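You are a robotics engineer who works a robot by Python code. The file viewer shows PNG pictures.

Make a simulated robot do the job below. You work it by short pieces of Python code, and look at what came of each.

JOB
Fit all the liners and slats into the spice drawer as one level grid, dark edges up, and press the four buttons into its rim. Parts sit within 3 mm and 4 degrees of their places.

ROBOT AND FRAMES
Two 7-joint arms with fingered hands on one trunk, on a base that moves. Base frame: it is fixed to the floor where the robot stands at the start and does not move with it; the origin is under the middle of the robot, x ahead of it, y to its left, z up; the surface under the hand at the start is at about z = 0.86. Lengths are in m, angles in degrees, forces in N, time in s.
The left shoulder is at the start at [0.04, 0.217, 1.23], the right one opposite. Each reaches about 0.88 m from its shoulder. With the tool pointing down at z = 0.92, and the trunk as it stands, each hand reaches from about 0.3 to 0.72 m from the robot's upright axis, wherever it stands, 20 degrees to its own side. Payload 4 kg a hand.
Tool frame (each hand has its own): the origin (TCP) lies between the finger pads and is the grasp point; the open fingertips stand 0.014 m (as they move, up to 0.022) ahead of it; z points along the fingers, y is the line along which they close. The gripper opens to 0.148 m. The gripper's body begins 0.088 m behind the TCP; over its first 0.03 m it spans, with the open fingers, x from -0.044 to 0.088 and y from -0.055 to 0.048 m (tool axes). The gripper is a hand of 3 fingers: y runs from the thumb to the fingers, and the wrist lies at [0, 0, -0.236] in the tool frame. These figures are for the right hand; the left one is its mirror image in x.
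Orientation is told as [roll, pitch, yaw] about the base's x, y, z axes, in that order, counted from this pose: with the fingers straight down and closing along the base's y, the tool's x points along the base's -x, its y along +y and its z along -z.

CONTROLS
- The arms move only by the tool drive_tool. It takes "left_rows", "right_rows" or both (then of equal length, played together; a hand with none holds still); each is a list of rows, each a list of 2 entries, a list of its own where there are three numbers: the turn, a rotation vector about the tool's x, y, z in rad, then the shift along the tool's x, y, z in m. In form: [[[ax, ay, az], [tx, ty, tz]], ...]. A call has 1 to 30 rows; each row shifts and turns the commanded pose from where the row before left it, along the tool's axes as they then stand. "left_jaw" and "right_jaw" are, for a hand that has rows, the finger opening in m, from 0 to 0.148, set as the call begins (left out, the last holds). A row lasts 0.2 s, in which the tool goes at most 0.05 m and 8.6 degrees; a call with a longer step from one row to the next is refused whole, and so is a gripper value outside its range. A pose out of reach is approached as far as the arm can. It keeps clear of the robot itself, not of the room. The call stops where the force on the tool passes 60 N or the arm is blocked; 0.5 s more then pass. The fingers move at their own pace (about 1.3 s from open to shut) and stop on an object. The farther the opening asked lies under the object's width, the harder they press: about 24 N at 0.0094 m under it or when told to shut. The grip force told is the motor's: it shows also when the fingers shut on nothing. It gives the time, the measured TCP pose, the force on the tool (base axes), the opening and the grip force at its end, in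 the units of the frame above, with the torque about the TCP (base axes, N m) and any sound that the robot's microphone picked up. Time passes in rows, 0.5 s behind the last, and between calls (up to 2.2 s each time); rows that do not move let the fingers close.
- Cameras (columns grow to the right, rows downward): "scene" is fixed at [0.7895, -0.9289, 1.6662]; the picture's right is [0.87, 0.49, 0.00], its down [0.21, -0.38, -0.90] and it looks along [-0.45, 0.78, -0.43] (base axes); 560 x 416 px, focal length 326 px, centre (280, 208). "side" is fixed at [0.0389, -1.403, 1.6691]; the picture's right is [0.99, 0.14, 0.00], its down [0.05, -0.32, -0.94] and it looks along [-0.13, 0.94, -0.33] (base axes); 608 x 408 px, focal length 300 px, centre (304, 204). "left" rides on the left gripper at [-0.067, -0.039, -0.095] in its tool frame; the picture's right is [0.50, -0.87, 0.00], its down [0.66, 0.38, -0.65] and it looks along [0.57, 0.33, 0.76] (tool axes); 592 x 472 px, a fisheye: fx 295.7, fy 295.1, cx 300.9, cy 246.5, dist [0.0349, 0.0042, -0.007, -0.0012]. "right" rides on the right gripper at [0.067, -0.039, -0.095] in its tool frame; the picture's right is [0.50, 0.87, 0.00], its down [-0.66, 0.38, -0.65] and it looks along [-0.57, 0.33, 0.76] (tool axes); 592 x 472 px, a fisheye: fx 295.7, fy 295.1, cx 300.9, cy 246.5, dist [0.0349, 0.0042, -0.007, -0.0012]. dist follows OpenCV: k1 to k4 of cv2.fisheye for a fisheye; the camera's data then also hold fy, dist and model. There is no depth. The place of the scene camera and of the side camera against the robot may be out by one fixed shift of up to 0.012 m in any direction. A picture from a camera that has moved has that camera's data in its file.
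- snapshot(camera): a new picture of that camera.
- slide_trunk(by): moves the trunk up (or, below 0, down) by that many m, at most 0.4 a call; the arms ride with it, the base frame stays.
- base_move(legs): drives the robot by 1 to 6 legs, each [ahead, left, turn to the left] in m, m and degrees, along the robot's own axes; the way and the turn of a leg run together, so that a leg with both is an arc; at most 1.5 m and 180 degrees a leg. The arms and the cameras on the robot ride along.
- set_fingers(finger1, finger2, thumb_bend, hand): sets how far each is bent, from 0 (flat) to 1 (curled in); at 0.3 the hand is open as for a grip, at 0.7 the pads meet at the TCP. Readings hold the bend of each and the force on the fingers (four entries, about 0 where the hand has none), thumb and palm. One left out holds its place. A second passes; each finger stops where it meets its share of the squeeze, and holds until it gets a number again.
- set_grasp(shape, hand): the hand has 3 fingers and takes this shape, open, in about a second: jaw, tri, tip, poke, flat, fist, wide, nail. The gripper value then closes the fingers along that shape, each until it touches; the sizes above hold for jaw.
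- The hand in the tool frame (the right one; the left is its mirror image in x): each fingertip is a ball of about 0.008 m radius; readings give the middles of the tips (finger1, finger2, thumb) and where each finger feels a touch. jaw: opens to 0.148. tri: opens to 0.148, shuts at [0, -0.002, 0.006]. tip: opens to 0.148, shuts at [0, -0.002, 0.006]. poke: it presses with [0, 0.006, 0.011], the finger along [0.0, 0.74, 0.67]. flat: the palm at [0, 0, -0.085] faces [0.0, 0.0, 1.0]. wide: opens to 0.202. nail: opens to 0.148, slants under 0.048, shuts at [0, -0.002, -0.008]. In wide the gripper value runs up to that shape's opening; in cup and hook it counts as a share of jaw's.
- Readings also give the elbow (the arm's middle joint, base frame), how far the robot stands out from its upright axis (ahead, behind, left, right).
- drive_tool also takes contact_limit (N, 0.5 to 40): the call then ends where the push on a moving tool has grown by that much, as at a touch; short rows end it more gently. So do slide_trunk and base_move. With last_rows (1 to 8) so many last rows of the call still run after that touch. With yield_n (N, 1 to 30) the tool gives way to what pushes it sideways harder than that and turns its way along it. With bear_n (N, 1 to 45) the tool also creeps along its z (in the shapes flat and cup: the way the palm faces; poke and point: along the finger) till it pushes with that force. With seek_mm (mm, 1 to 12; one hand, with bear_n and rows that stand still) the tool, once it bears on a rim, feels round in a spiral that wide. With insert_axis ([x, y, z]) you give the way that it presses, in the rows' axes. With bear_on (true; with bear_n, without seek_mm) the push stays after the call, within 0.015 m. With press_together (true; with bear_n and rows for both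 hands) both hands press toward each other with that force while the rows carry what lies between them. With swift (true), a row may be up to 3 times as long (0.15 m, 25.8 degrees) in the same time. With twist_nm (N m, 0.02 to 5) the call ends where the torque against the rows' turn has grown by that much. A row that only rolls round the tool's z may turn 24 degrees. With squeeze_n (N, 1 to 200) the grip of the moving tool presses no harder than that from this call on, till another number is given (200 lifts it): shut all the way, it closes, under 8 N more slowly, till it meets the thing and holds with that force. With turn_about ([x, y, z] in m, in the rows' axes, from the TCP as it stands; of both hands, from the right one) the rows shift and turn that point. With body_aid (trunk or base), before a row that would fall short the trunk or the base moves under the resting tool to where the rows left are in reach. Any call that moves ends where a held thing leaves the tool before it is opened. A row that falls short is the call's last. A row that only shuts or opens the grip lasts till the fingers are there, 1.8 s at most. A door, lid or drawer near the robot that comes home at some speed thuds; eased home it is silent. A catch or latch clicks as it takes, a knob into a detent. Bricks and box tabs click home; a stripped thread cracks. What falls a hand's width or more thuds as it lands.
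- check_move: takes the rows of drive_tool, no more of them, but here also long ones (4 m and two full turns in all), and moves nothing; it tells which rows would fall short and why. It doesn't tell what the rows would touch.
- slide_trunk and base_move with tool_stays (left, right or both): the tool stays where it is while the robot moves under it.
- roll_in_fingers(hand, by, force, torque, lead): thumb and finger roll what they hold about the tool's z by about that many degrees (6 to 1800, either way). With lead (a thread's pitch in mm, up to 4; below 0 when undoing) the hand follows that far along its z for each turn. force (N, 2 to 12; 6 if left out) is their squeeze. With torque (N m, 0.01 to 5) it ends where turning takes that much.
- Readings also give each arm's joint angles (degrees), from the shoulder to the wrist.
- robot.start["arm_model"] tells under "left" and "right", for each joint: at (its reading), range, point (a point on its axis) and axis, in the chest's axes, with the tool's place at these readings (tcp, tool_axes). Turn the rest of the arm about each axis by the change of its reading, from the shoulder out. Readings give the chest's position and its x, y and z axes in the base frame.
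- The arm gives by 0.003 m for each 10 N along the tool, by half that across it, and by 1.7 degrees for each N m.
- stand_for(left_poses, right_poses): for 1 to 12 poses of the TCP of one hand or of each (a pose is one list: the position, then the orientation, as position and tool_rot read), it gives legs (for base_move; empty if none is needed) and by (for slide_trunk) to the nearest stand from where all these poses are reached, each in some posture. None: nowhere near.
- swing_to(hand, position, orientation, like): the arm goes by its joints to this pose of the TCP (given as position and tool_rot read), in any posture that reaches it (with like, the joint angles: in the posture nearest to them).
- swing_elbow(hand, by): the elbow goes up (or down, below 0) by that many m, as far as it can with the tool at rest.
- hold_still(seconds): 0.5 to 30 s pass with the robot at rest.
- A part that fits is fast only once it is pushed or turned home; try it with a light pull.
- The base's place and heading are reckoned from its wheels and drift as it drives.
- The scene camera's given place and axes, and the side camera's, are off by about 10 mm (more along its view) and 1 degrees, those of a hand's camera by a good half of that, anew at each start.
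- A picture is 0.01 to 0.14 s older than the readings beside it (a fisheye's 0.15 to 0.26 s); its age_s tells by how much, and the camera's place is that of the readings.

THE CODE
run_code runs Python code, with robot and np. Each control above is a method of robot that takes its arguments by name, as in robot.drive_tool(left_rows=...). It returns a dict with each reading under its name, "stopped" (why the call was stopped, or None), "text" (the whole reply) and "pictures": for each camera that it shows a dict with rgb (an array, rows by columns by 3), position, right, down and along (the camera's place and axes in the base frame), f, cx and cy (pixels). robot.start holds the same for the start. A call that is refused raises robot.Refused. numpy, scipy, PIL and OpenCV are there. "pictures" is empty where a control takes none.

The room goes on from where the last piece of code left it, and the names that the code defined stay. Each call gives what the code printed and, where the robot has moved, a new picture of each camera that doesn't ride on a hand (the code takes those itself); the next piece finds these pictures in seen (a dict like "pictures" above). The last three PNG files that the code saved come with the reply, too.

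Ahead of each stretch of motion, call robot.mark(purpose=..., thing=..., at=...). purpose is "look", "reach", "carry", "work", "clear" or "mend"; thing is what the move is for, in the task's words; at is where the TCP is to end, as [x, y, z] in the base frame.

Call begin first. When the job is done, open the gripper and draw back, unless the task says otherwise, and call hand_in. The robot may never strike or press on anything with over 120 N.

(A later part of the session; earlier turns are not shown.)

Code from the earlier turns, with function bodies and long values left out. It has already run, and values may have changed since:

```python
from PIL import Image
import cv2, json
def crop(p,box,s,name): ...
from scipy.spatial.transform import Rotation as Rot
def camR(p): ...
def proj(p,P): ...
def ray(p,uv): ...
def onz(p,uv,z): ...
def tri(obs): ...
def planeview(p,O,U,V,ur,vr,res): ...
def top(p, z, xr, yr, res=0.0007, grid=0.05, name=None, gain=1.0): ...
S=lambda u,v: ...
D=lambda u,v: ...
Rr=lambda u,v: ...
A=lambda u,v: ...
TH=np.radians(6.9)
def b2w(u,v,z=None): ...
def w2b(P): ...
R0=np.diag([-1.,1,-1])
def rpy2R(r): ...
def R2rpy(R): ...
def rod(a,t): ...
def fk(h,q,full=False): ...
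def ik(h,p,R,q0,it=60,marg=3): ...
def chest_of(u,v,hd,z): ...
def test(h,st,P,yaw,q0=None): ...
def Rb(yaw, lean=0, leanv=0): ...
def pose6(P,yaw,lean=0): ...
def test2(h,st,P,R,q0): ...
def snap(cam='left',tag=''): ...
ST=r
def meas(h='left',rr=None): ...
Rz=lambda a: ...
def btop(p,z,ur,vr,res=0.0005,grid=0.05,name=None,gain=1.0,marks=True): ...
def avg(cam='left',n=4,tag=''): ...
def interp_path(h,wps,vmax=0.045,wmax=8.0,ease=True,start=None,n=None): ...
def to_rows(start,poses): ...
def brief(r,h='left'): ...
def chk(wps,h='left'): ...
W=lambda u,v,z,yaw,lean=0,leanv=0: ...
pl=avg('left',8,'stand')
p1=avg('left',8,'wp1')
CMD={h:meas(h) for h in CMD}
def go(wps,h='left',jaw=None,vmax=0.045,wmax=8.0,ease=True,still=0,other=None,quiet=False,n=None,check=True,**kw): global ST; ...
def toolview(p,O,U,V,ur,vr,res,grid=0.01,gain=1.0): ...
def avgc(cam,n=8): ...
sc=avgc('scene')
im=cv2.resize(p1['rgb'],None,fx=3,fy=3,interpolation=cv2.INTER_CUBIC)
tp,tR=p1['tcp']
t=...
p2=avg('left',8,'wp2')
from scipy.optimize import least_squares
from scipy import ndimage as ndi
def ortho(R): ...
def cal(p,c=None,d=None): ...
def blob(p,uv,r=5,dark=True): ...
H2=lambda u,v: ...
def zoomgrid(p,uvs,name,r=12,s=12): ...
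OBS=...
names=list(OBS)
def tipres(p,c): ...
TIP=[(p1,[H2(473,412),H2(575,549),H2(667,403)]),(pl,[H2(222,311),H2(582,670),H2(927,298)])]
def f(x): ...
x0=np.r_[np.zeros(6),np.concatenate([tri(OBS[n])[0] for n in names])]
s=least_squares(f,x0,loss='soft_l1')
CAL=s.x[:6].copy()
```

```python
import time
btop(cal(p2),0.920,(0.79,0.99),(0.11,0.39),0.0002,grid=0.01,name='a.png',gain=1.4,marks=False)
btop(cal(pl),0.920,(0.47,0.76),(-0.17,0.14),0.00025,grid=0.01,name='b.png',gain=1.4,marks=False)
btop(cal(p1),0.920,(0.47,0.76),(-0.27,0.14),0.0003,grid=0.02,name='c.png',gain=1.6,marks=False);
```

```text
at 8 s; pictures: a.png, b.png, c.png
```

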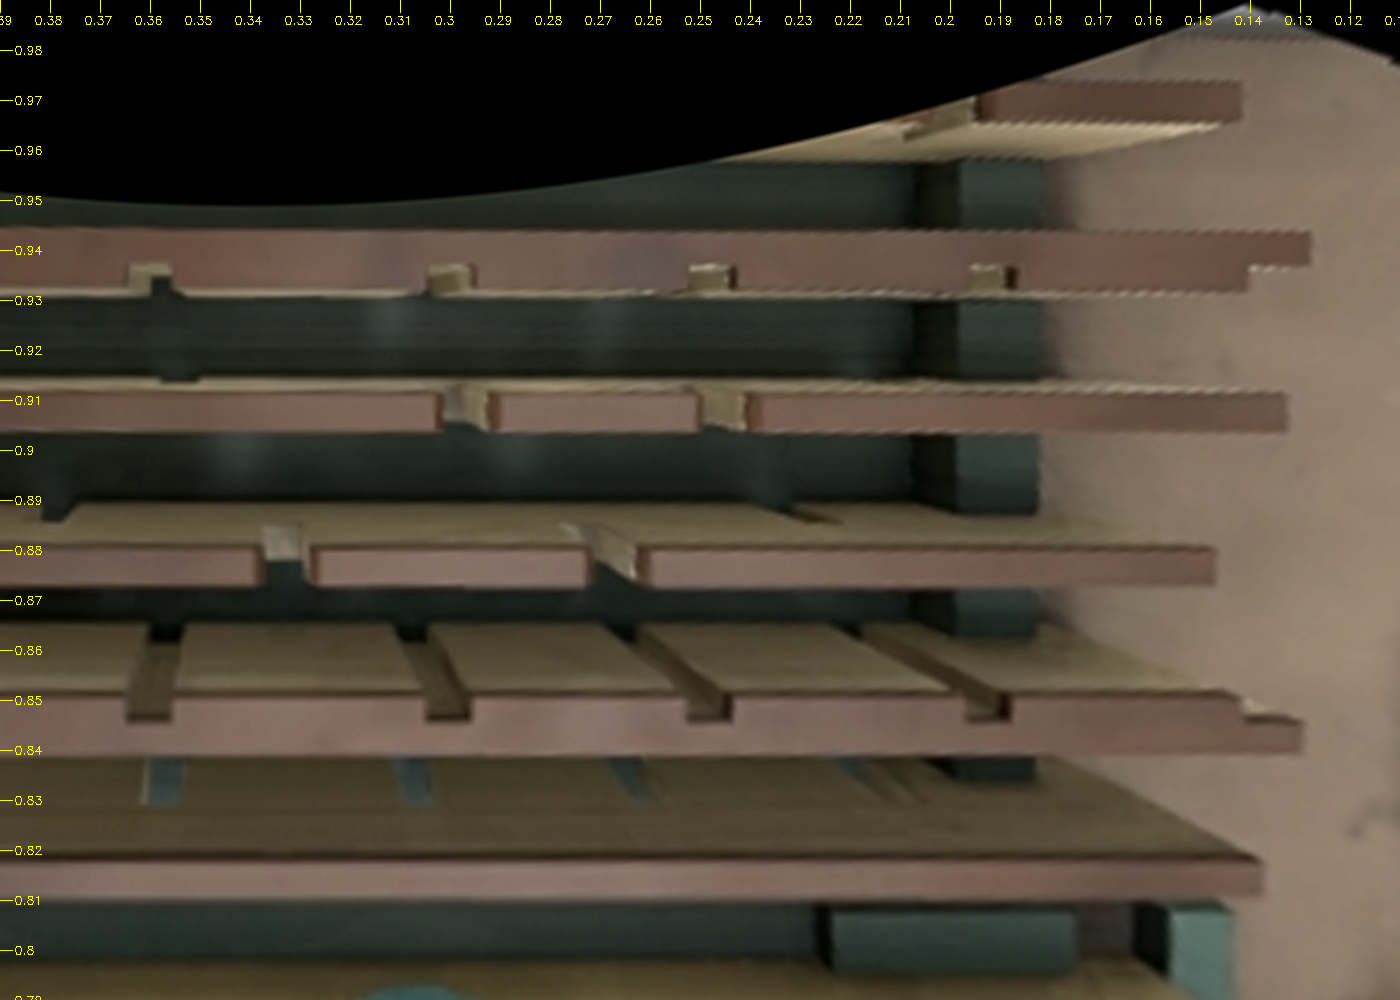

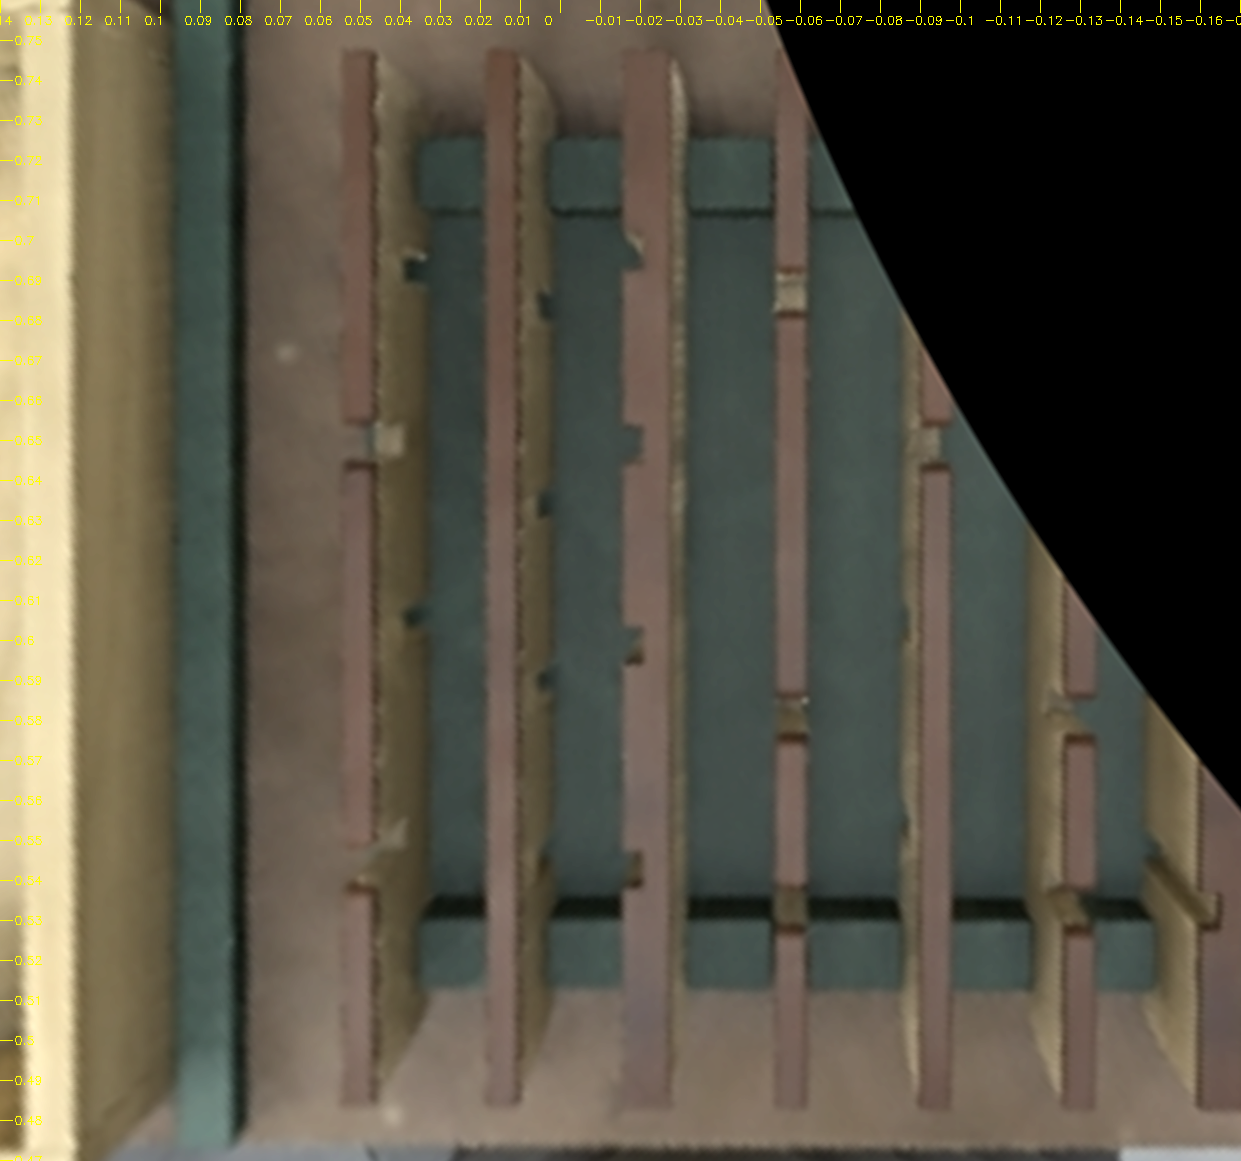

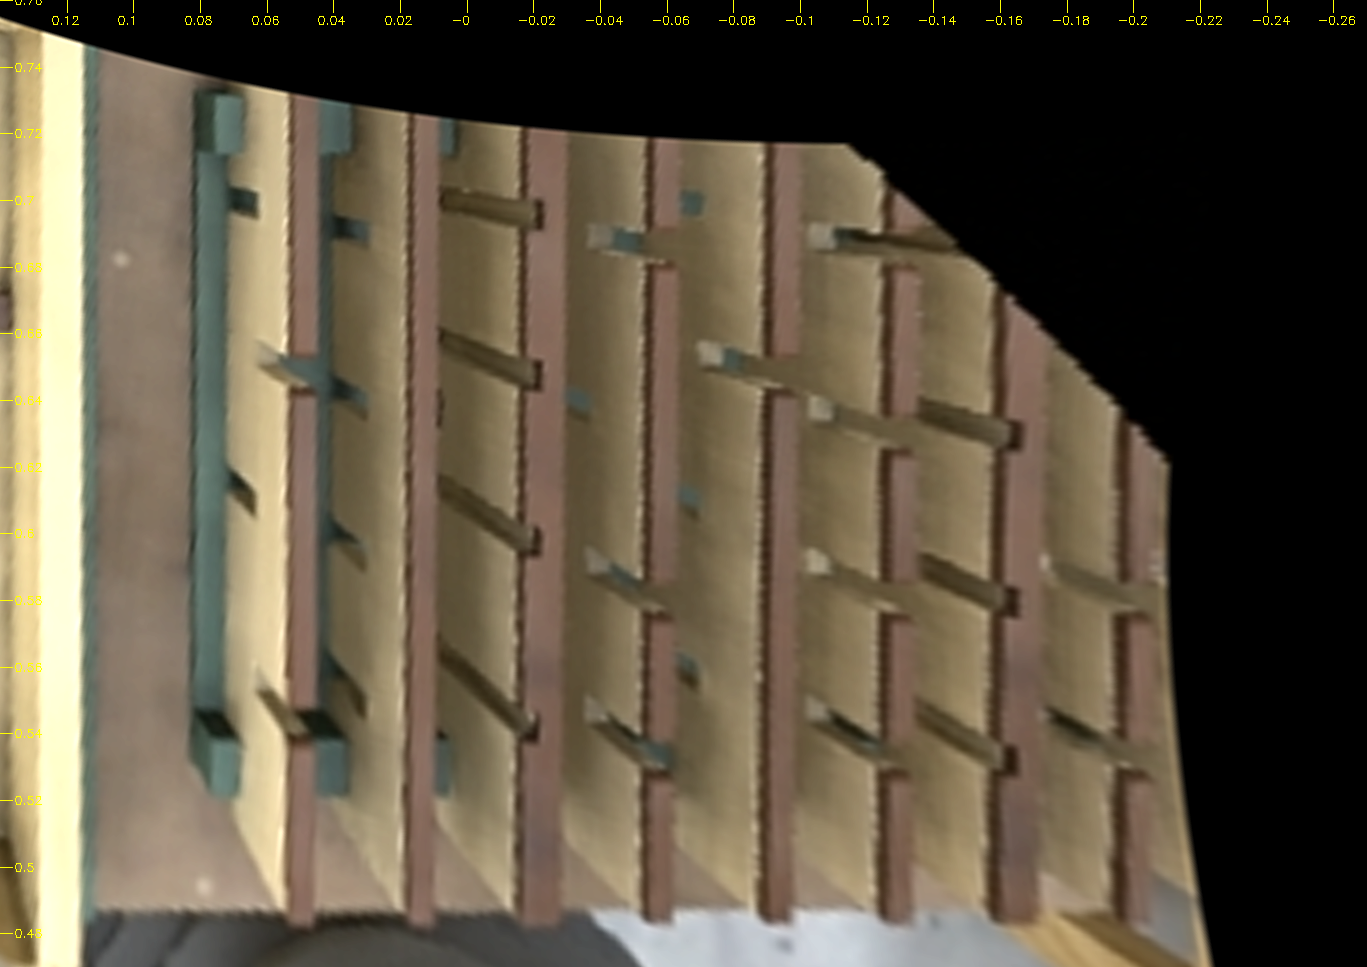

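```python
# ---------- model ----------
PRM=dict(D_u=0.6158,D_v=0.3655,D_yaw=0.0,D_z=0.929,D_a=0.139,D_b=0.235,D_t=0.012,D_zf=0.866,
 ts=0.008,tl=0.012,H=0.055,LL=0.475,LS=0.459,LN=0.2645,sw=0.009,gd=0.005,rb=0.0125,zr=0.920,
 P1=0.166,P2=0.111,P3=0.046,P4=-0.006,P5=-0.066,P6=-0.118,P7=-0.174,Qa=-0.0825,Qb=-0.0345,Qc=0.018,Qd=0.0725)
PK=['P%d'%i for i in range(1,8)]; QK=['Qa','Qb','Qc','Qd']
# board: local s along the length (pattern offsets count along +s), t across = z x s ; side = side of the grooves in t
BD={'F1':dict(kind='LS',up=['P3']),'F2':dict(kind='LL',side=-1),'F3':dict(kind='LS',up=['P2','P3','P6']),'F4':dict(kind='LS',up=['P2','P3','P5','P6']),'F5':dict(kind='LL',side=1),'F6':dict(kind='LS',up=['P1','P2','P3','P5','P6','P7']),
 'N1':dict(kind='NS',up=['Qb']),'N2':dict(kind='NS',up=['Qa','Qb','Qd']),'N3':dict(kind='NL',side=1),'N4':dict(kind='NS',up=QK),'N5':dict(kind='NS',up=['Qb']),'N6':dict(kind='NS',up=['Qa','Qb','Qd']),'N7':dict(kind='NL',side=-1),'N8':dict(kind='NS',up=[]),'N9':dict(kind='NS',up=['Qb','Qd'])}
for i,(v,yw) in enumerate([(0.367,90),(0.367,90),(0.377,270),(0.3625,90),(0.3655,90),(0.371,90)]):
    n='F%d'%(i+1); PRM.update({n+'_u':0.8145+0.031*i,n+'_v':v,n+'_yaw':float(yw),n+'_dz':0.,n+'_roll':0.,n+'_pitch':0.})
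for i in range(9):
    n='N%d'%(i+1); PRM.update({n+'_u':0.6153,n+'_v':-0.2375+0.036*i,n+'_yaw':180. if n in('N5','N7','N9') else 0.,n+'_dz':0.,n+'_roll':0.,n+'_pitch':0.})
for i,k in enumerate(['c_rx','c_ry','c_rz','c_x','c_y','c_z']): PRM[k]=float(CAL[i])
CK=['c_rx','c_ry','c_rz','c_x','c_y','c_z']
RB=Rz(np.degrees(TH))
def rzm(a):
    a=np.radians(a);c,s=np.cos(a),np.sin(a); return np.array([[c,-s,0],[s,c,0],[0,0,1.]])
def rxm(a):
    a=np.radians(a);c,s=np.cos(a),np.sin(a); return np.array([[1.,0,0],[0,c,-s],[0,s,c]])
def rym(a):
    a=np.radians(a);c,s=np.cos(a),np.sin(a); return np.array([[c,0,s],[0,1.,0],[-s,0,c]])
def dims(n,P):
    k=BD[n]['kind']; return {'LS':(P['LS'],P['ts']),'LL':(P['LL'],P['tl']),'NS':(P['LN'],P['ts']),'NL':(P['LN'],P['tl'])}[k]
def inst_pose(inst,P,im=None):
    """inst: 'D', a board name (in its rack), name@x (a pose set of its own in the bench), name#x (held: pose in the tool)"""
    if inst=='D': return b2w(P['D_u'],P['D_v'],P['D_z']),RB@rzm(P['D_yaw'])
    R=rzm(P[inst+'_yaw'])@rym(P[inst+'_pitch'])@rxm(P[inst+'_roll'])
    if '#' in inst:   # frame: the tool's, flipped so that it reads like the bench when the tool points down at yaw 0
        tp,tR=im['tcp']; F=tR@R0
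        return tp+F@np.array([P[inst+'_u'],P[inst+'_v'],P[inst+'_dz']]),F@R
    return b2w(P[inst+'_u'],P[inst+'_v'],(P['zr'] if '@' not in inst else 0)+P[inst+'_dz']),RB@R
bn=lambda inst:inst[:2]
def edges_of(inst,P):
    """list of (a,b,tag) in the local frame"""
    E=[]
    if inst=='D':
        a,b,t=P['D_a'],P['D_b'],P['D_t']; h=P['D_zf']-P['D_z']
        for sg in(-1,1):
            E+=[((sg*a,-b,0),(sg*a,b,0),'in'),((sg*(a+t),-b-t,0),(sg*(a+t),b+t,0),'out'),((-a,sg*b,0),(a,sg*b,0),'in'),((sg*a,-b,h),(sg*a,b,h),'floor'),((-a,sg*b,h),(a,sg*b,h),'floor')]
        E+=[((-a-t,-b-t,0),(a+t,-b-t,0),'out')]
        return E
    B=BD[bn(inst)]; L,T=dims(bn(inst),P); keys=PK if B['kind'][0]=='L' else QK; w=P['sw']/2; H=P['H']; T2=T/2
    def runs(cuts,lo,hi,half):
        xs=[lo]
        for k in sorted(cuts,key=lambda k:P[k]): xs+=[P[k]-half,P[k]+half]
        xs+=[hi]; return list(zip(xs[::2],xs[1::2]))
    if B['kind'][1]=='S':
        dn=[k for k in keys if k not in B['up']]
        for sg in(-1,1):
            for x0,x1 in runs(B['up'],-L/2,L/2,w+0.002): E.append(((x0,sg*T2,0),(x1,sg*T2,0),'top'))
            for x0,x1 in runs(dn,-L/2+0.003,L/2-0.003,w+0.002): E.append(((x0,sg*T2,-H),(x1,sg*T2,-H),'bot'))
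            E.append(((sg*L/2,-T2,0),(sg*L/2,T2,0),'end'))
            for s2 in(-1,1):
                E.append(((s2*L/2,sg*T2,-0.004),(s2*L/2,sg*T2,-H+0.004),'vend'))
                for k in B['up']: E.append(((P[k]+s2*w,sg*T2,-0.004),(P[k]+s2*w,sg*T2,-H/2+0.002),'vslot'))
                for k in dn: E.append(((P[k]+s2*w,sg*T2,-H/2-0.002),(P[k]+s2*w,sg*T2,-H+0.004),'vslot'))
    else:
        sd_=B['side']; rb=P['rb'] if B['kind']=='LL' else 0; gd=P['gd']
        E.append(((-L/2,-sd_*T2,0),(L/2,-sd_*T2,0),'top')); E.append(((-L/2,-sd_*T2,-H),(L/2,-sd_*T2,-H),'bot'))
        for x0,x1 in runs(keys,-L/2+rb,L/2-rb,w):
            E.append(((x0,sd_*T2,0),(x1,sd_*T2,0),'top')); E.append(((x0,sd_*T2,-H),(x1,sd_*T2,-H),'bot'))
        for s2 in(-1,1):
            if rb:
                E.append(((s2*L/2,-sd_*T2,0),(s2*L/2,sd_*(T2-gd),0),'end')); E.append(((s2*(L/2-rb),sd_*(T2-gd),0),(s2*(L/2-rb),sd_*T2,0),'end'))
            else: E.append(((s2*L/2,-T2,0),(s2*L/2,T2,0),'end'))
            E.append(((s2*L/2,-sd_*T2,-0.004),(s2*L/2,-sd_*T2,-H+0.004),'vend'))
            for k in keys:
                E.append(((P[k]+s2*w,sd_*(T2-gd),0),(P[k]+s2*w,sd_*T2,0),'gro'))
                E.append(((P[k]+s2*w,sd_*T2,-0.004),(P[k]+s2*w,sd_*T2,-H+0.004),'vslot'))
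        for k in keys: E.append(((P[k]-w,sd_*(T2-gd),0),(P[k]+w,sd_*(T2-gd),0),'grob'))
    return E
def boxes_of(inst,P):
    if inst=='D':
        a,b,t=P['D_a'],P['D_b'],P['D_t']; h=-0.07
        return [((a,-b-t,h),(a+t,b+t,0)),((-a-t,-b-t,h),(-a,b+t,0)),((-a,b,h),(a,b+t,0)),((-a,-b-t,h),(a,-b,0)),((-a-t-0.01,b+t,h),(a+t+0.01,b+t+0.02,0.02))]
    B=BD[bn(inst)]; L,T=dims(bn(inst),P); H=P['H']; T2=T/2
    if B['kind'][1]=='S': return [((-L/2,-T2,-H),(L/2,T2,0))]
    sd_=B['side']; y=sorted([-sd_*T2,sd_*(T2-P['gd'])]); out=[((-L/2,y[0],-H),(L/2,y[1],0))]
    y=sorted([sd_*T2,sd_*(T2-P['gd'])]); rb=P['rb'] if B['kind']=='LL' else 0; keys=PK if B['kind'][0]=='L' else QK
    xs=[-L/2+rb]
    for k in sorted(keys,key=lambda k:P[k]): xs+=[P[k]-P['sw']/2,P[k]+P['sw']/2]
    xs+=[L/2-rb]
    return out+[((x0,y[0],-H),(x1,y[1],0)) for x0,x1 in zip(xs[::2],xs[1::2])]
def imcam(im,P):
    c=np.array([P[k] for k in CK]) if im['cam']=='left' else np.array([P.get('r'+k,0) for k in CK])
    t=im['tag']; d=np.array([P.get('i_%s_%d'%(t,i),0.) for i in range(6)])
    q=cal(im,c,d if d.any() else None)
    if im.get('old'):   # taken from the former stand
        dR=rzm(P.get('o_yaw',0)); c0=b2w(0.62,0.37,0); q['position']=c0+dR@(q['position']-c0)+b2w(P.get('o_u',0),P.get('o_v',0),0)
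        for k in('right','down','along'): q[k]=dR@q[k]
    return q
def inst_world(inst,P,im):
    o,R=inst_pose(inst,P,im)
    if '#' in inst:
        d=np.array([P.get('i_%s_%d'%(im['tag'],i),0.) for i in range(6)])
        if d.any():
            dR=Rot.from_rotvec(d[:3]).as_matrix(); tp=im['tcp'][0]; o=tp+dR@(o-tp)+d[3:]; R=dR@R
    return o,R
def fingermask(im):
    """capsules of the fingers and the palm, generous"""
    q=cal(im,np.array([PRM[k] for k in CK])); tp,tR=im['tcp']; m=np.zeros((472,592),np.uint8)
    for t in im['tips']:
        t=np.array(t); rr=np.hypot(t[0],t[1]); e=np.r_[t[:2]/rr,0]; f=(rr-0.0235)/(0.082-0.0235)
        pts=[t,e*(rr+0.009-0.011*f)+[0,0,-0.012],e*(0.049+0.022*f)+[0,0,-0.036-0.008*f],e*0.033+[0,0,-0.085]]
        for (a,b),rad in zip(zip(pts[:-1],pts[1:]),(0.0105,0.012,0.0135)):
            for s_ in np.linspace(0,1,12):
                X=tp+tR@(a+(b-a)*s_); uv=proj(q,X)
                if uv[0]>-100: cv2.circle(m,(int(uv[0]),int(uv[1])),int(rad/np.linalg.norm(X-q['position'])*310)+2,1,-1)
    m[415:]=1
    yy,xx=np.mgrid[:472,:592]; m[np.hypot(xx-300.9,yy-246.5)>318]=1; m[:4]=1; m[:,:4]=1; m[:,-4:]=1
    return m>0
def occluded(C,X,insts,P,im,eps=0.0004):
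    occ=np.zeros(len(X),bool)
    for inst in insts:
        o,R=inst_world(inst,P,im); c=R.T@(C-o); x=(X-o)@R; d=x-c; d[np.abs(d)<1e-9]=1e-9; Ln=np.linalg.norm(d,axis=1)
        for lo,hi in boxes_of(inst,P):
            t0=(np.array(lo)+1e-5-c)/d; t1=(np.array(hi)-1e-5-c)/d
            tn=np.minimum(t0,t1).max(1); tf=np.maximum(t0,t1).min(1)
            occ|=(tn<tf)&(tn<1-eps/Ln)&(tf>0)
    return occ
def collect(im,P,rng=2.5,step=5,tags=None,minsep=2.2,ming=5,only=None):
    q=imcam(im,P); C=q['position']; insts=im['insts']
    if 'mask' not in im: im['mask']=fingermask(im)|im.get('mask2',False)
    if 'lin' not in im: im['lin']=[ndi.spline_filter(im['rgb'][...,c].astype(float),3) for c in range(3)]
    S_=[];ALL=[]
    for inst in insts:
        o,R=inst_world(inst,P,im)
        for ei,(a,b,tag) in enumerate(edges_of(inst,P)):
            A_=o+R@np.array(a); B_=o+R@np.array(b); ts=np.linspace(0,1,41); uv=proj(q,A_+ts[:,None]*(B_-A_))
            ok=uv[:,0]>-100
            if ok.sum()<2: continue
            dl=np.linalg.norm(np.diff(uv,axis=0),axis=1)*(ok[1:]&ok[:-1]); cl=np.r_[0,np.cumsum(dl)]
            if cl[-1]<3.5: continue
            n=max(1,int((cl[-1]-3)/step)); tt=np.interp(1.5+(np.arange(n)+0.5)*(cl[-1]-3)/n,cl,ts)
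            for t in tt: S_.append((inst,ei,tag,t,A_+t*(B_-A_),(B_-A_)/np.linalg.norm(B_-A_),min(2.,(cl[-1]-3)/2)))
            for t in np.interp(np.arange(0,cl[-1],1.0),cl,ts): ALL.append((inst,ei,A_+t*(B_-A_),(B_-A_)/np.linalg.norm(B_-A_)))
    X=np.array([s[4] for s in S_]); T=np.array([s[5] for s in S_]); uv=proj(q,X); tg=proj(q,X+1e-4*T)-uv; tg/=np.linalg.norm(tg,axis=1)[:,None]+1e-12; nr=np.stack([-tg[:,1],tg[:,0]],1)
    ok=(uv[:,0]>3)&(uv[:,0]<588)&(uv[:,1]>3)&(uv[:,1]<468); iu=np.clip(np.round(uv).astype(int),0,[591,471]); ok&=~im['mask'][iu[:,1],iu[:,0]]
    ok&=~occluded(C,X,insts,P,im)
    XA=np.array([s[2] for s in ALL]); va=~occluded(C,XA,insts,P,im); ua=proj(q,XA); ida=np.array([hash((s[0],s[1])) for s in ALL])
    ta=proj(q,XA+1e-4*np.array([s[3] for s in ALL]))-ua; ta/=np.linalg.norm(ta,axis=1)[:,None]+1e-12
    ua,ida,ta=ua[va],ida[va],ta[va]
    from scipy.spatial import cKDTree
    tree=cKDTree(ua); out=[]; offs=np.arange(-rng-2,rng+2.01,0.2)
    for i in np.where(ok)[0]:
        s=S_[i]
        if tags and s[2] not in tags: continue
        if only and s[0] not in only: continue
        nb=tree.query_ball_point(uv[i],minsep); me=hash((s[0],s[1]))
        if any(ida[j]!=me and abs(ta[j]@tg[i])>0.8 and abs((ua[j]-uv[i])@nr[i])>0.3 for j in nb): continue
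        al=np.linspace(-s[6],s[6],5); pts=uv[i]+offs[:,None,None]*nr[i]+al[None,:,None]*tg[i]
        prof=np.stack([ndi.map_coordinates(c,[pts[...,1],pts[...,0]],order=3,prefilter=False,mode='nearest').mean(1) for c in im['lin']],1)
        g=ndi.gaussian_filter1d(prof,2.5,axis=0,order=1,mode='nearest')/0.2
        lum=g.mean(1); ch=g-lum[:,None]; mag=np.sqrt(lum**2+4*(ch**2).mean(1))
        pk=[j for j in range(1,len(offs)-1) if abs(offs[j])<=rng and mag[j]>=mag[j-1] and mag[j]>mag[j+1] and mag[j]>ming]
        if not pk: continue
        j=max(pk,key=lambda j:mag[j]*np.exp(-0.5*(offs[j]/(0.8*rng))**2))
        d=offs[j]+0.2*0.5*(mag[j-1]-mag[j+1])/(mag[j-1]-2*mag[j]+mag[j+1])
        out.append(dict(inst=s[0],ei=s[1],tag=s[2],t=s[3],uv=uv[i]+d*nr[i],n=nr[i],w=min(1,mag[j]/15),d=d))
    return out
def pack(ms):
    G={}
    for m in ms: G.setdefault(m['inst'],[]).append(m)
    return {k:dict(ei=np.array([m['ei'] for m in v]),t=np.array([m['t'] for m in v]),uv=np.array([m['uv'] for m in v]),n=np.array([m['n'] for m in v]),w=np.array([m['w'] for m in v]),tag=np.array([m['tag'] for m in v])) for k,v in G.items()}
def resid(im,G,P,EC,weighted=True):
    q=imcam(im,P); Xs=[]
    for inst,g in G.items():
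        if inst not in EC: E=edges_of(inst,P); EC[inst]=(np.array([e[0] for e in E],float),np.array([e[1] for e in E],float))
        a,b=EC[inst]; o,R=inst_world(inst,P,im); Xs.append(o+(a[g['ei']]+g['t'][:,None]*(b-a)[g['ei']])@R.T)
    if not Xs: return np.zeros(0)
    uv=proj(q,np.vstack(Xs)); cat=lambda k:np.concatenate([g[k] for g in G.values()])
    return ((uv-cat('uv'))*cat('n')).sum(1)*(cat('w') if weighted else 1)
def fit(ims,free,rngs=(3,2,1.5),extra=None,tags=None,only=None,verbose=True,P=None,sig=0.35):
    """free: {name: prior sigma}; priors centred on the present values"""
    P=PRM if P is None else P
    ks=list(free); 
    for k in ks: P.setdefault(k,0.)
    x00=np.array([0. if k.startswith('i_') else P[k] for k in ks]); sg=np.array([free[k] for k in ks])
    for rng in rngs:
        GS=[pack(collect(im,P,rng,tags=tags,only=only)) for im in ims]
        def f(z):
            Q=dict(P); Q.update(zip(ks,x00+z*sg)); EC={}
            r=np.concatenate([resid(im,G,Q,EC) for im,G in zip(ims,GS)])/sig
            r=np.sign(r)*np.sqrt(np.log1p(r**2))      # Cauchy
            return np.r_[r*0.5,z,extra(Q) if extra else []]
        s=least_squares(f,(np.array([P[k] for k in ks])-x00)/sg,diff_step=None,method='trf',max_nfev=15,x_scale='jac')
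        P.update(zip(ks,map(float,x00+s.x*sg)))
    sd=np.sqrt(np.diag(np.linalg.inv(s.jac.T@s.jac)))*sg
    for im,G in zip(ims,GS):
        im['G']=G; r=resid(im,G,P,{},False)
        if verbose: print(im['tag'],len(r),'median |r| %.2f px'%np.median(np.abs(r)))
    return dict(zip(ks,sd))
def show(sd,skip=()):
    o=[]
    for k,s_ in sd.items():
        if k.startswith(skip) and skip: continue
        ang=k.endswith(('yaw','roll','pitch')); rad=k.startswith('c_r') or k.startswith('rc_r') or (k.startswith('i_') and k[-1] in '012')
        f=1 if ang else (57.296 if rad else 1e3); o.append('%s=%.2f(%.2f)'%(k,PRM[k]*f,s_*f))
    print('  '.join(o))
def overlay(im,name,box=(0,0,592,430),s=2.4,P=None,gain=1.2,pts=True):
    P=P or PRM; q=imcam(im,P)
    M=np.array([[s,0,-box[0]*s],[0,s,-box[1]*s]],float)
    I=cv2.warpAffine(np.clip(im['rgb']*gain,0,255).astype(np.uint8),M,(int((box[2]-box[0])*s),int((box[3]-box[1])*s)),flags=cv2.INTER_CUBIC)
    if 'mask' not in im: im['mask']=fingermask(im)
    for inst in im['insts']:
        o,R=inst_world(inst,P,im); X=[]
        for a,b,tag in edges_of(inst,P):
            n=max(3,int(np.linalg.norm(np.subtract(a,b))/0.002)); X.append(o+np.linspace(a,b,n)@R.T)
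        X=np.vstack(X); v=~occluded(q['position'],X,im['insts'],P,im); uv=proj(q,X[v])
        for u,v_ in uv:
            if 0<=u<591 and 0<=v_<471 and not im['mask'][int(v_),int(u)]:
                cv2.circle(I,(int(((u-box[0])*s)*16),int(((v_-box[1])*s)*16)),10,(0,255,0) if '#' not in inst else (255,0,255),-1,cv2.LINE_AA,4)
    cs,_=cv2.findContours(im['mask'].astype(np.uint8),cv2.RETR_LIST,cv2.CHAIN_APPROX_NONE)
    for c in cs: cv2.polylines(I,[((c[:,0]-box[:2])*s).astype(np.int32)],True,(0,120,255),1)
    Image.fromarray(I).save(name); return I
RACK=list(BD)
for im in (pl,p1,p2): im['insts']=['D']+RACK
overlay(pl,'a.png'); overlay(p1,'b.png'); overlay(p2,'c.png');
```

```text
at 8 s; pictures: a.png, b.png, c.png
```

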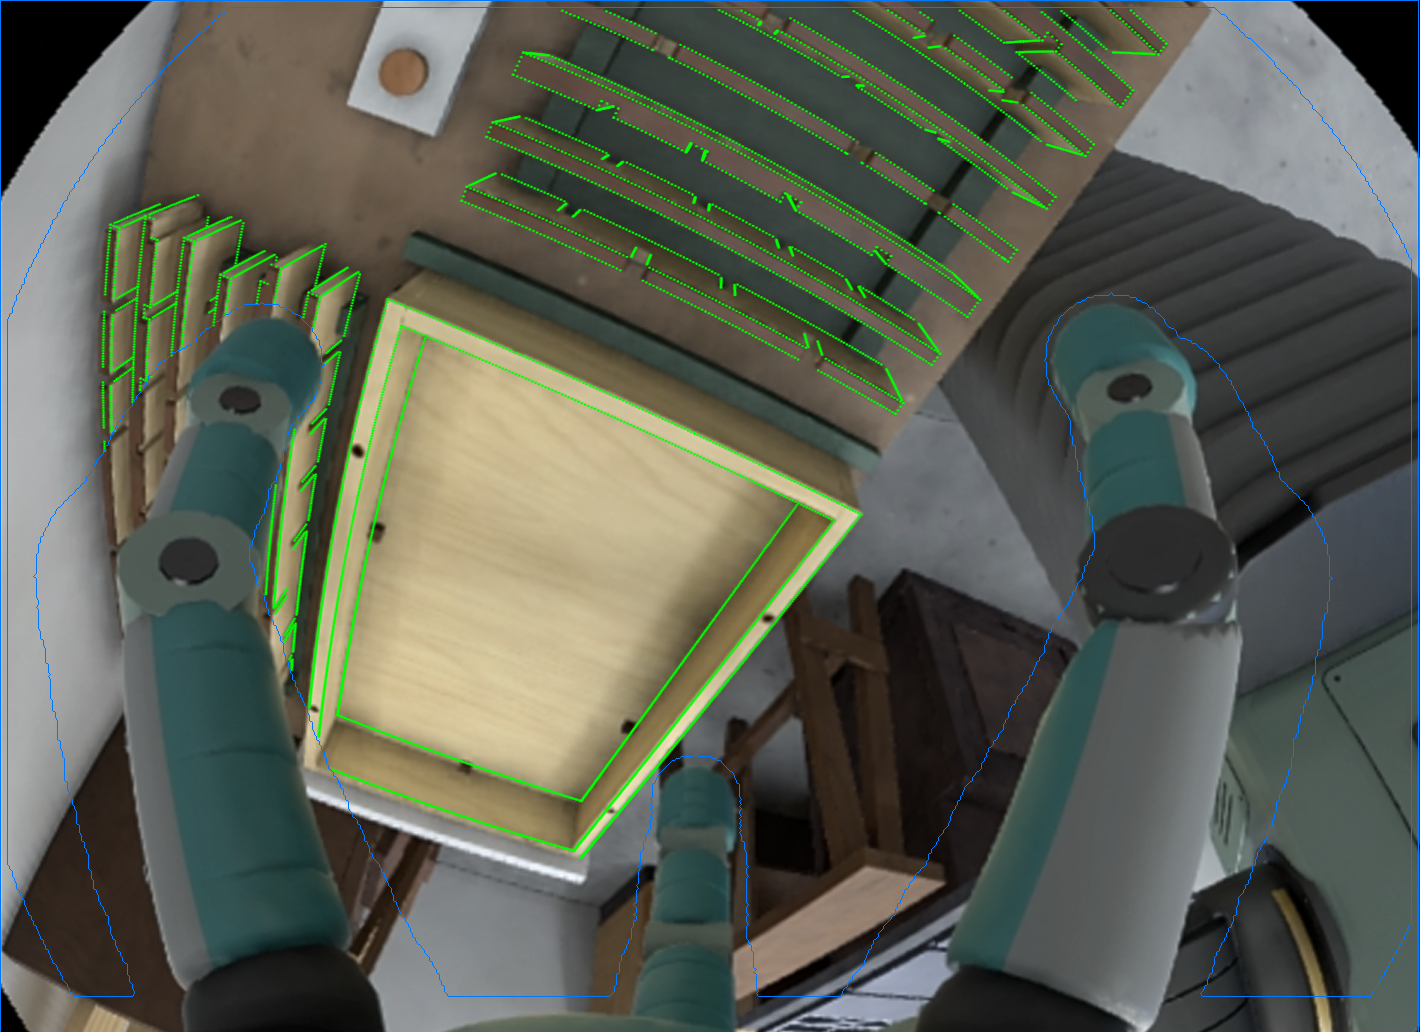

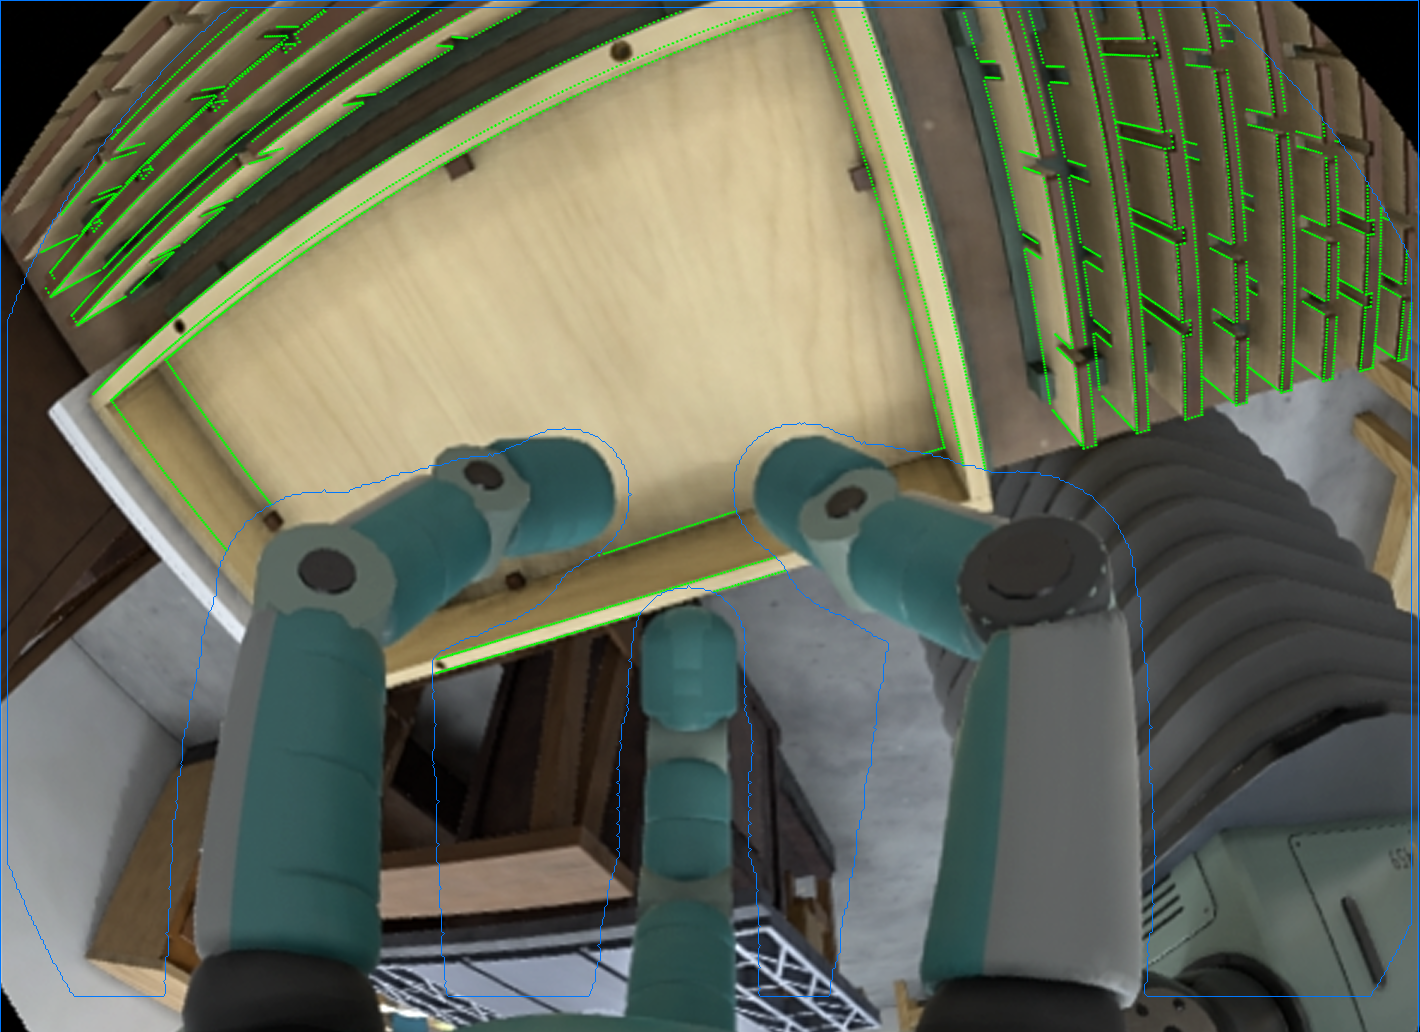

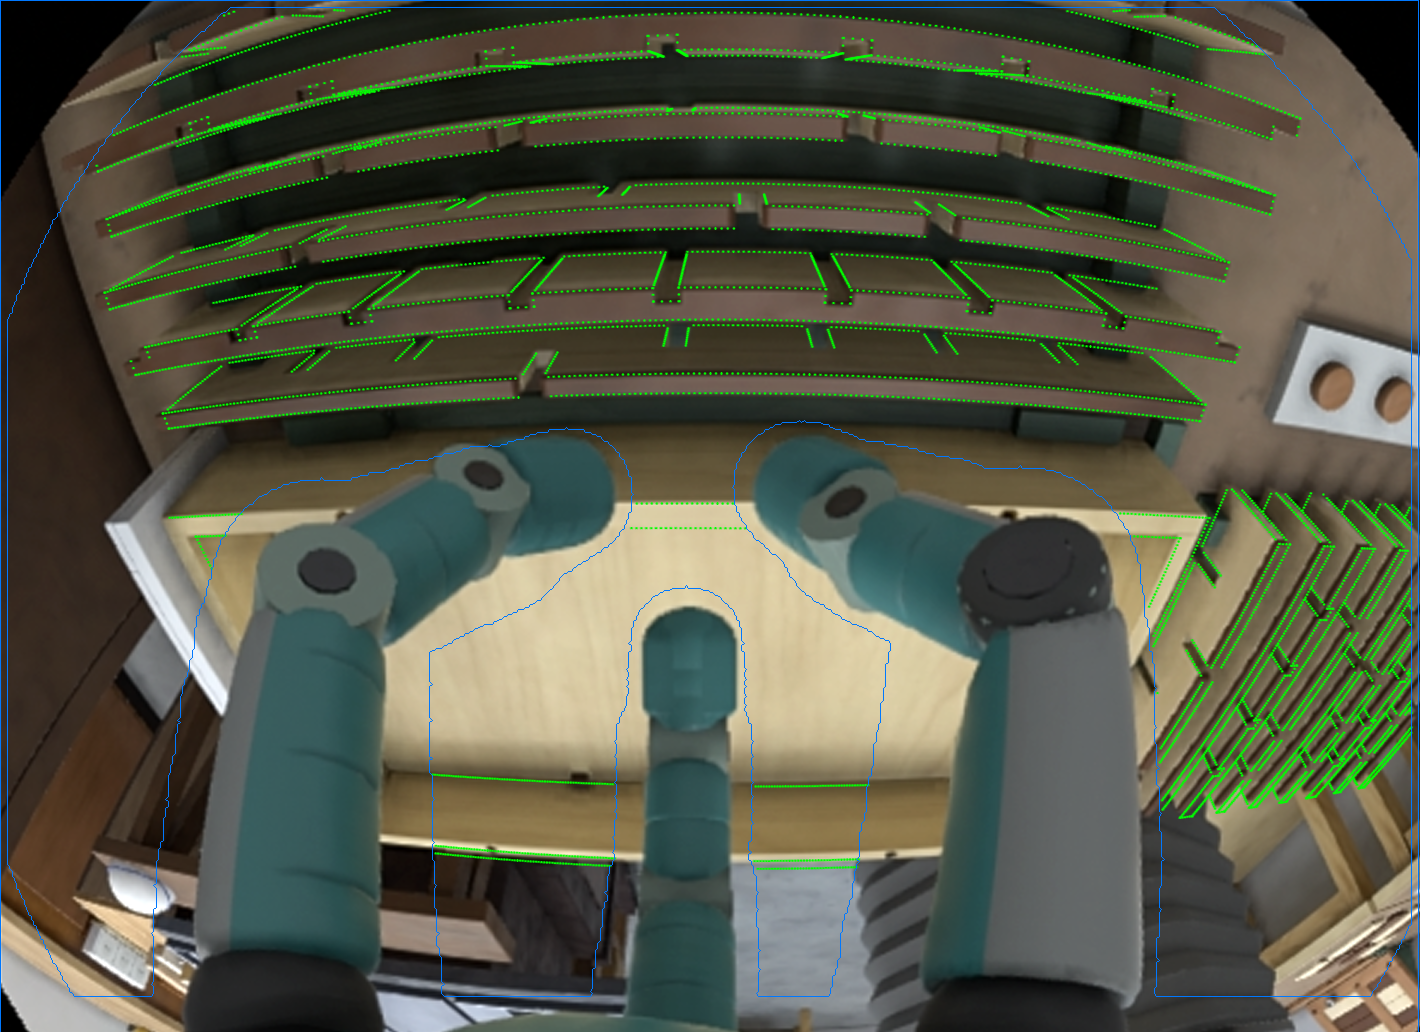

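```python
def tipx(Q):
    c=np.array([Q[k] for k in CK]); r=[]
    for p,uvs in TIP:
        for a,b in zip(tipres(p,c),uvs): r+=list((a-b)/2.5)
    return np.array(r)
free={k:0.02 for k in CK[:3]}; free.update({k:0.005 for k in CK[3:]})
free.update(D_u=.005,D_v=.005,D_yaw=1,D_z=.005,D_a=.003,D_b=.005,D_t=.001,D_zf=.005,zr=.005,H=.004,LL=.004,LS=.004,LN=.003,ts=.0005,tl=.0005,sw=.0005,gd=.001,rb=.001)
free.update({k:.002 for k in PK+QK})
for n in RACK: free.update({n+'_u':.003,n+'_v':.003,n+'_yaw':0.3})
for im in (pl,p1,p2):
    for i in range(6): free['i_%s_%d'%(im['tag'],i)]=0.0005 if i<3 else 0.0003
t0=time.time(); sd=fit([pl,p1,p2],free,rngs=(3,2,1.5),extra=tipx); print(time.time()-t0); show(sd)
print(tipx(PRM)*2.5)
overlay(p2,'a.png',box=(0,0,592,240),s=2.6); overlay(p1,'b.png',box=(250,0,592,260),s=4);
```

```text
stand 975 median |r| 0.29 px
wp1 1054 median |r| 0.18 px
wp2 1326 median |r| 0.15 px
45.24478101730347
c_rx=-0.02(0.04)  c_ry=-0.26(0.05)  c_rz=-0.00(0.05)  c_x=6.61(0.44)  c_y=0.90(0.48)  c_z=-4.48(0.84)  D_u=615.00(0.40)  D_v=369.14(0.51)  D_yaw=-0.12(0.07)  D_z=930.21(0.82)  D_a=139.72(0.21)  D_b=239.72(0.44)  D_t=11.89(0.11)  D_zf=869.88(0.94)  zr=922.19(0.80)  H=55.44(0.35)  LL=477.02(1.38)  LS=460.31(1.13)  LN=262.49(0.68)  ts=8.53(0.06)  tl=12.94(0.13)  sw=8.91(0.21)  gd=6.34(0.22)  rb=12.30(0.62)  P1=166.61(0.72)  P2=111.34(0.63)  P3=46.16(0.52)  P4=-7.26(0.52)  P5=-66.52(0.54)  P6=-118.54(0.70)  P7=-174.88(0.64)  Qa=-81.60(0.40)  Qb=-33.86(0.37)  Qc=16.07(0.51)  Qd=71.51(0.53)  F1_u=814.32(0.48)  F1_v=367.57(0.64)  F1_yaw=89.80(0.07)  F2_u=845.48(0.50)  F2_v=367.53(0.61)  F2_yaw=89.92(0.07)  F3_u=877.14(0.53)  F3_v=378.78(0.73)  F3_yaw=269.91(0.07)  F4_u=907.76(0.55)  F4_v=363.26(0.99)  F4_yaw=89.89(0.07)  F5_u=937.45(0.59)  F5_v=367.12(0.68)  F5_yaw=89.84(0.07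)  F6_u=969.83(0.63)  F6_v=374.00(0.85)  F6_yaw=89.87(0.07)  N1_u=615.30(3.00)  N1_v=-237.50(3.00)  N1_yaw=0.00(0.30)  N2_u=614.46(1.13)  N2_v=-200.57(0.94)  N2_yaw=0.01(0.29)  N3_u=614.69(0.79)  N3_v=-165.15(0.74)  N3_yaw=0.01(0.25)  N4_u=614.60(0.82)  N4_v=-129.25(0.65)  N4_yaw=0.06(0.21)  N5_u=614.51(0.87)  N5_v=-93.17(0.58)  N5_yaw=180.05(0.17)  N6_u=614.94(0.69)  N6_v=-57.21(0.53)  N6_yaw=-0.11(0.13)  N7_u=614.62(0.59)  N7_v=-21.53(0.50)  N7_yaw=179.81(0.12)  N8_u=614.53(0.59)  N8_v=14.02(0.47)  N8_yaw=-0.15(0.11)  N9_u=614.73(0.55)  N9_v=49.90(0.45)  N9_yaw=179.87(0.10)  i_stand_0=-0.04(0.03)  i_stand_1=-0.00(0.03)  i_stand_2=0.02(0.02)  i_stand_3=-0.08(0.27)  i_stand_4=-0.45(0.27)  i_stand_5=-0.49(0.24)  i_wp1_0=0.00(0.02)  i_wp1_1=-0.03(0.03)  i_wp1_2=-0.01(0.02)  i_wp1_3=0.64(0.23)  i_wp1_4=0.40(0.23)  i_wp1_5=0.07(0.22)  i_wp2_0=0.00(0.03)  i_wp2_1=0.07(0.03)  i_wp2_2=-0.01(0.02)  i_wp2_3=-0.49(0.26)  i_wp2_4=-0.05(0.27)  i_wp2_5=0.39(0.25)
[ 2.0929  3.3646  1.4865 -4.9475  1.2645  5.014   2.2403  0.3826  1.04   -2.227  -0.9911  5.2706]
at 8 s; pictures: a.png, b.png
```

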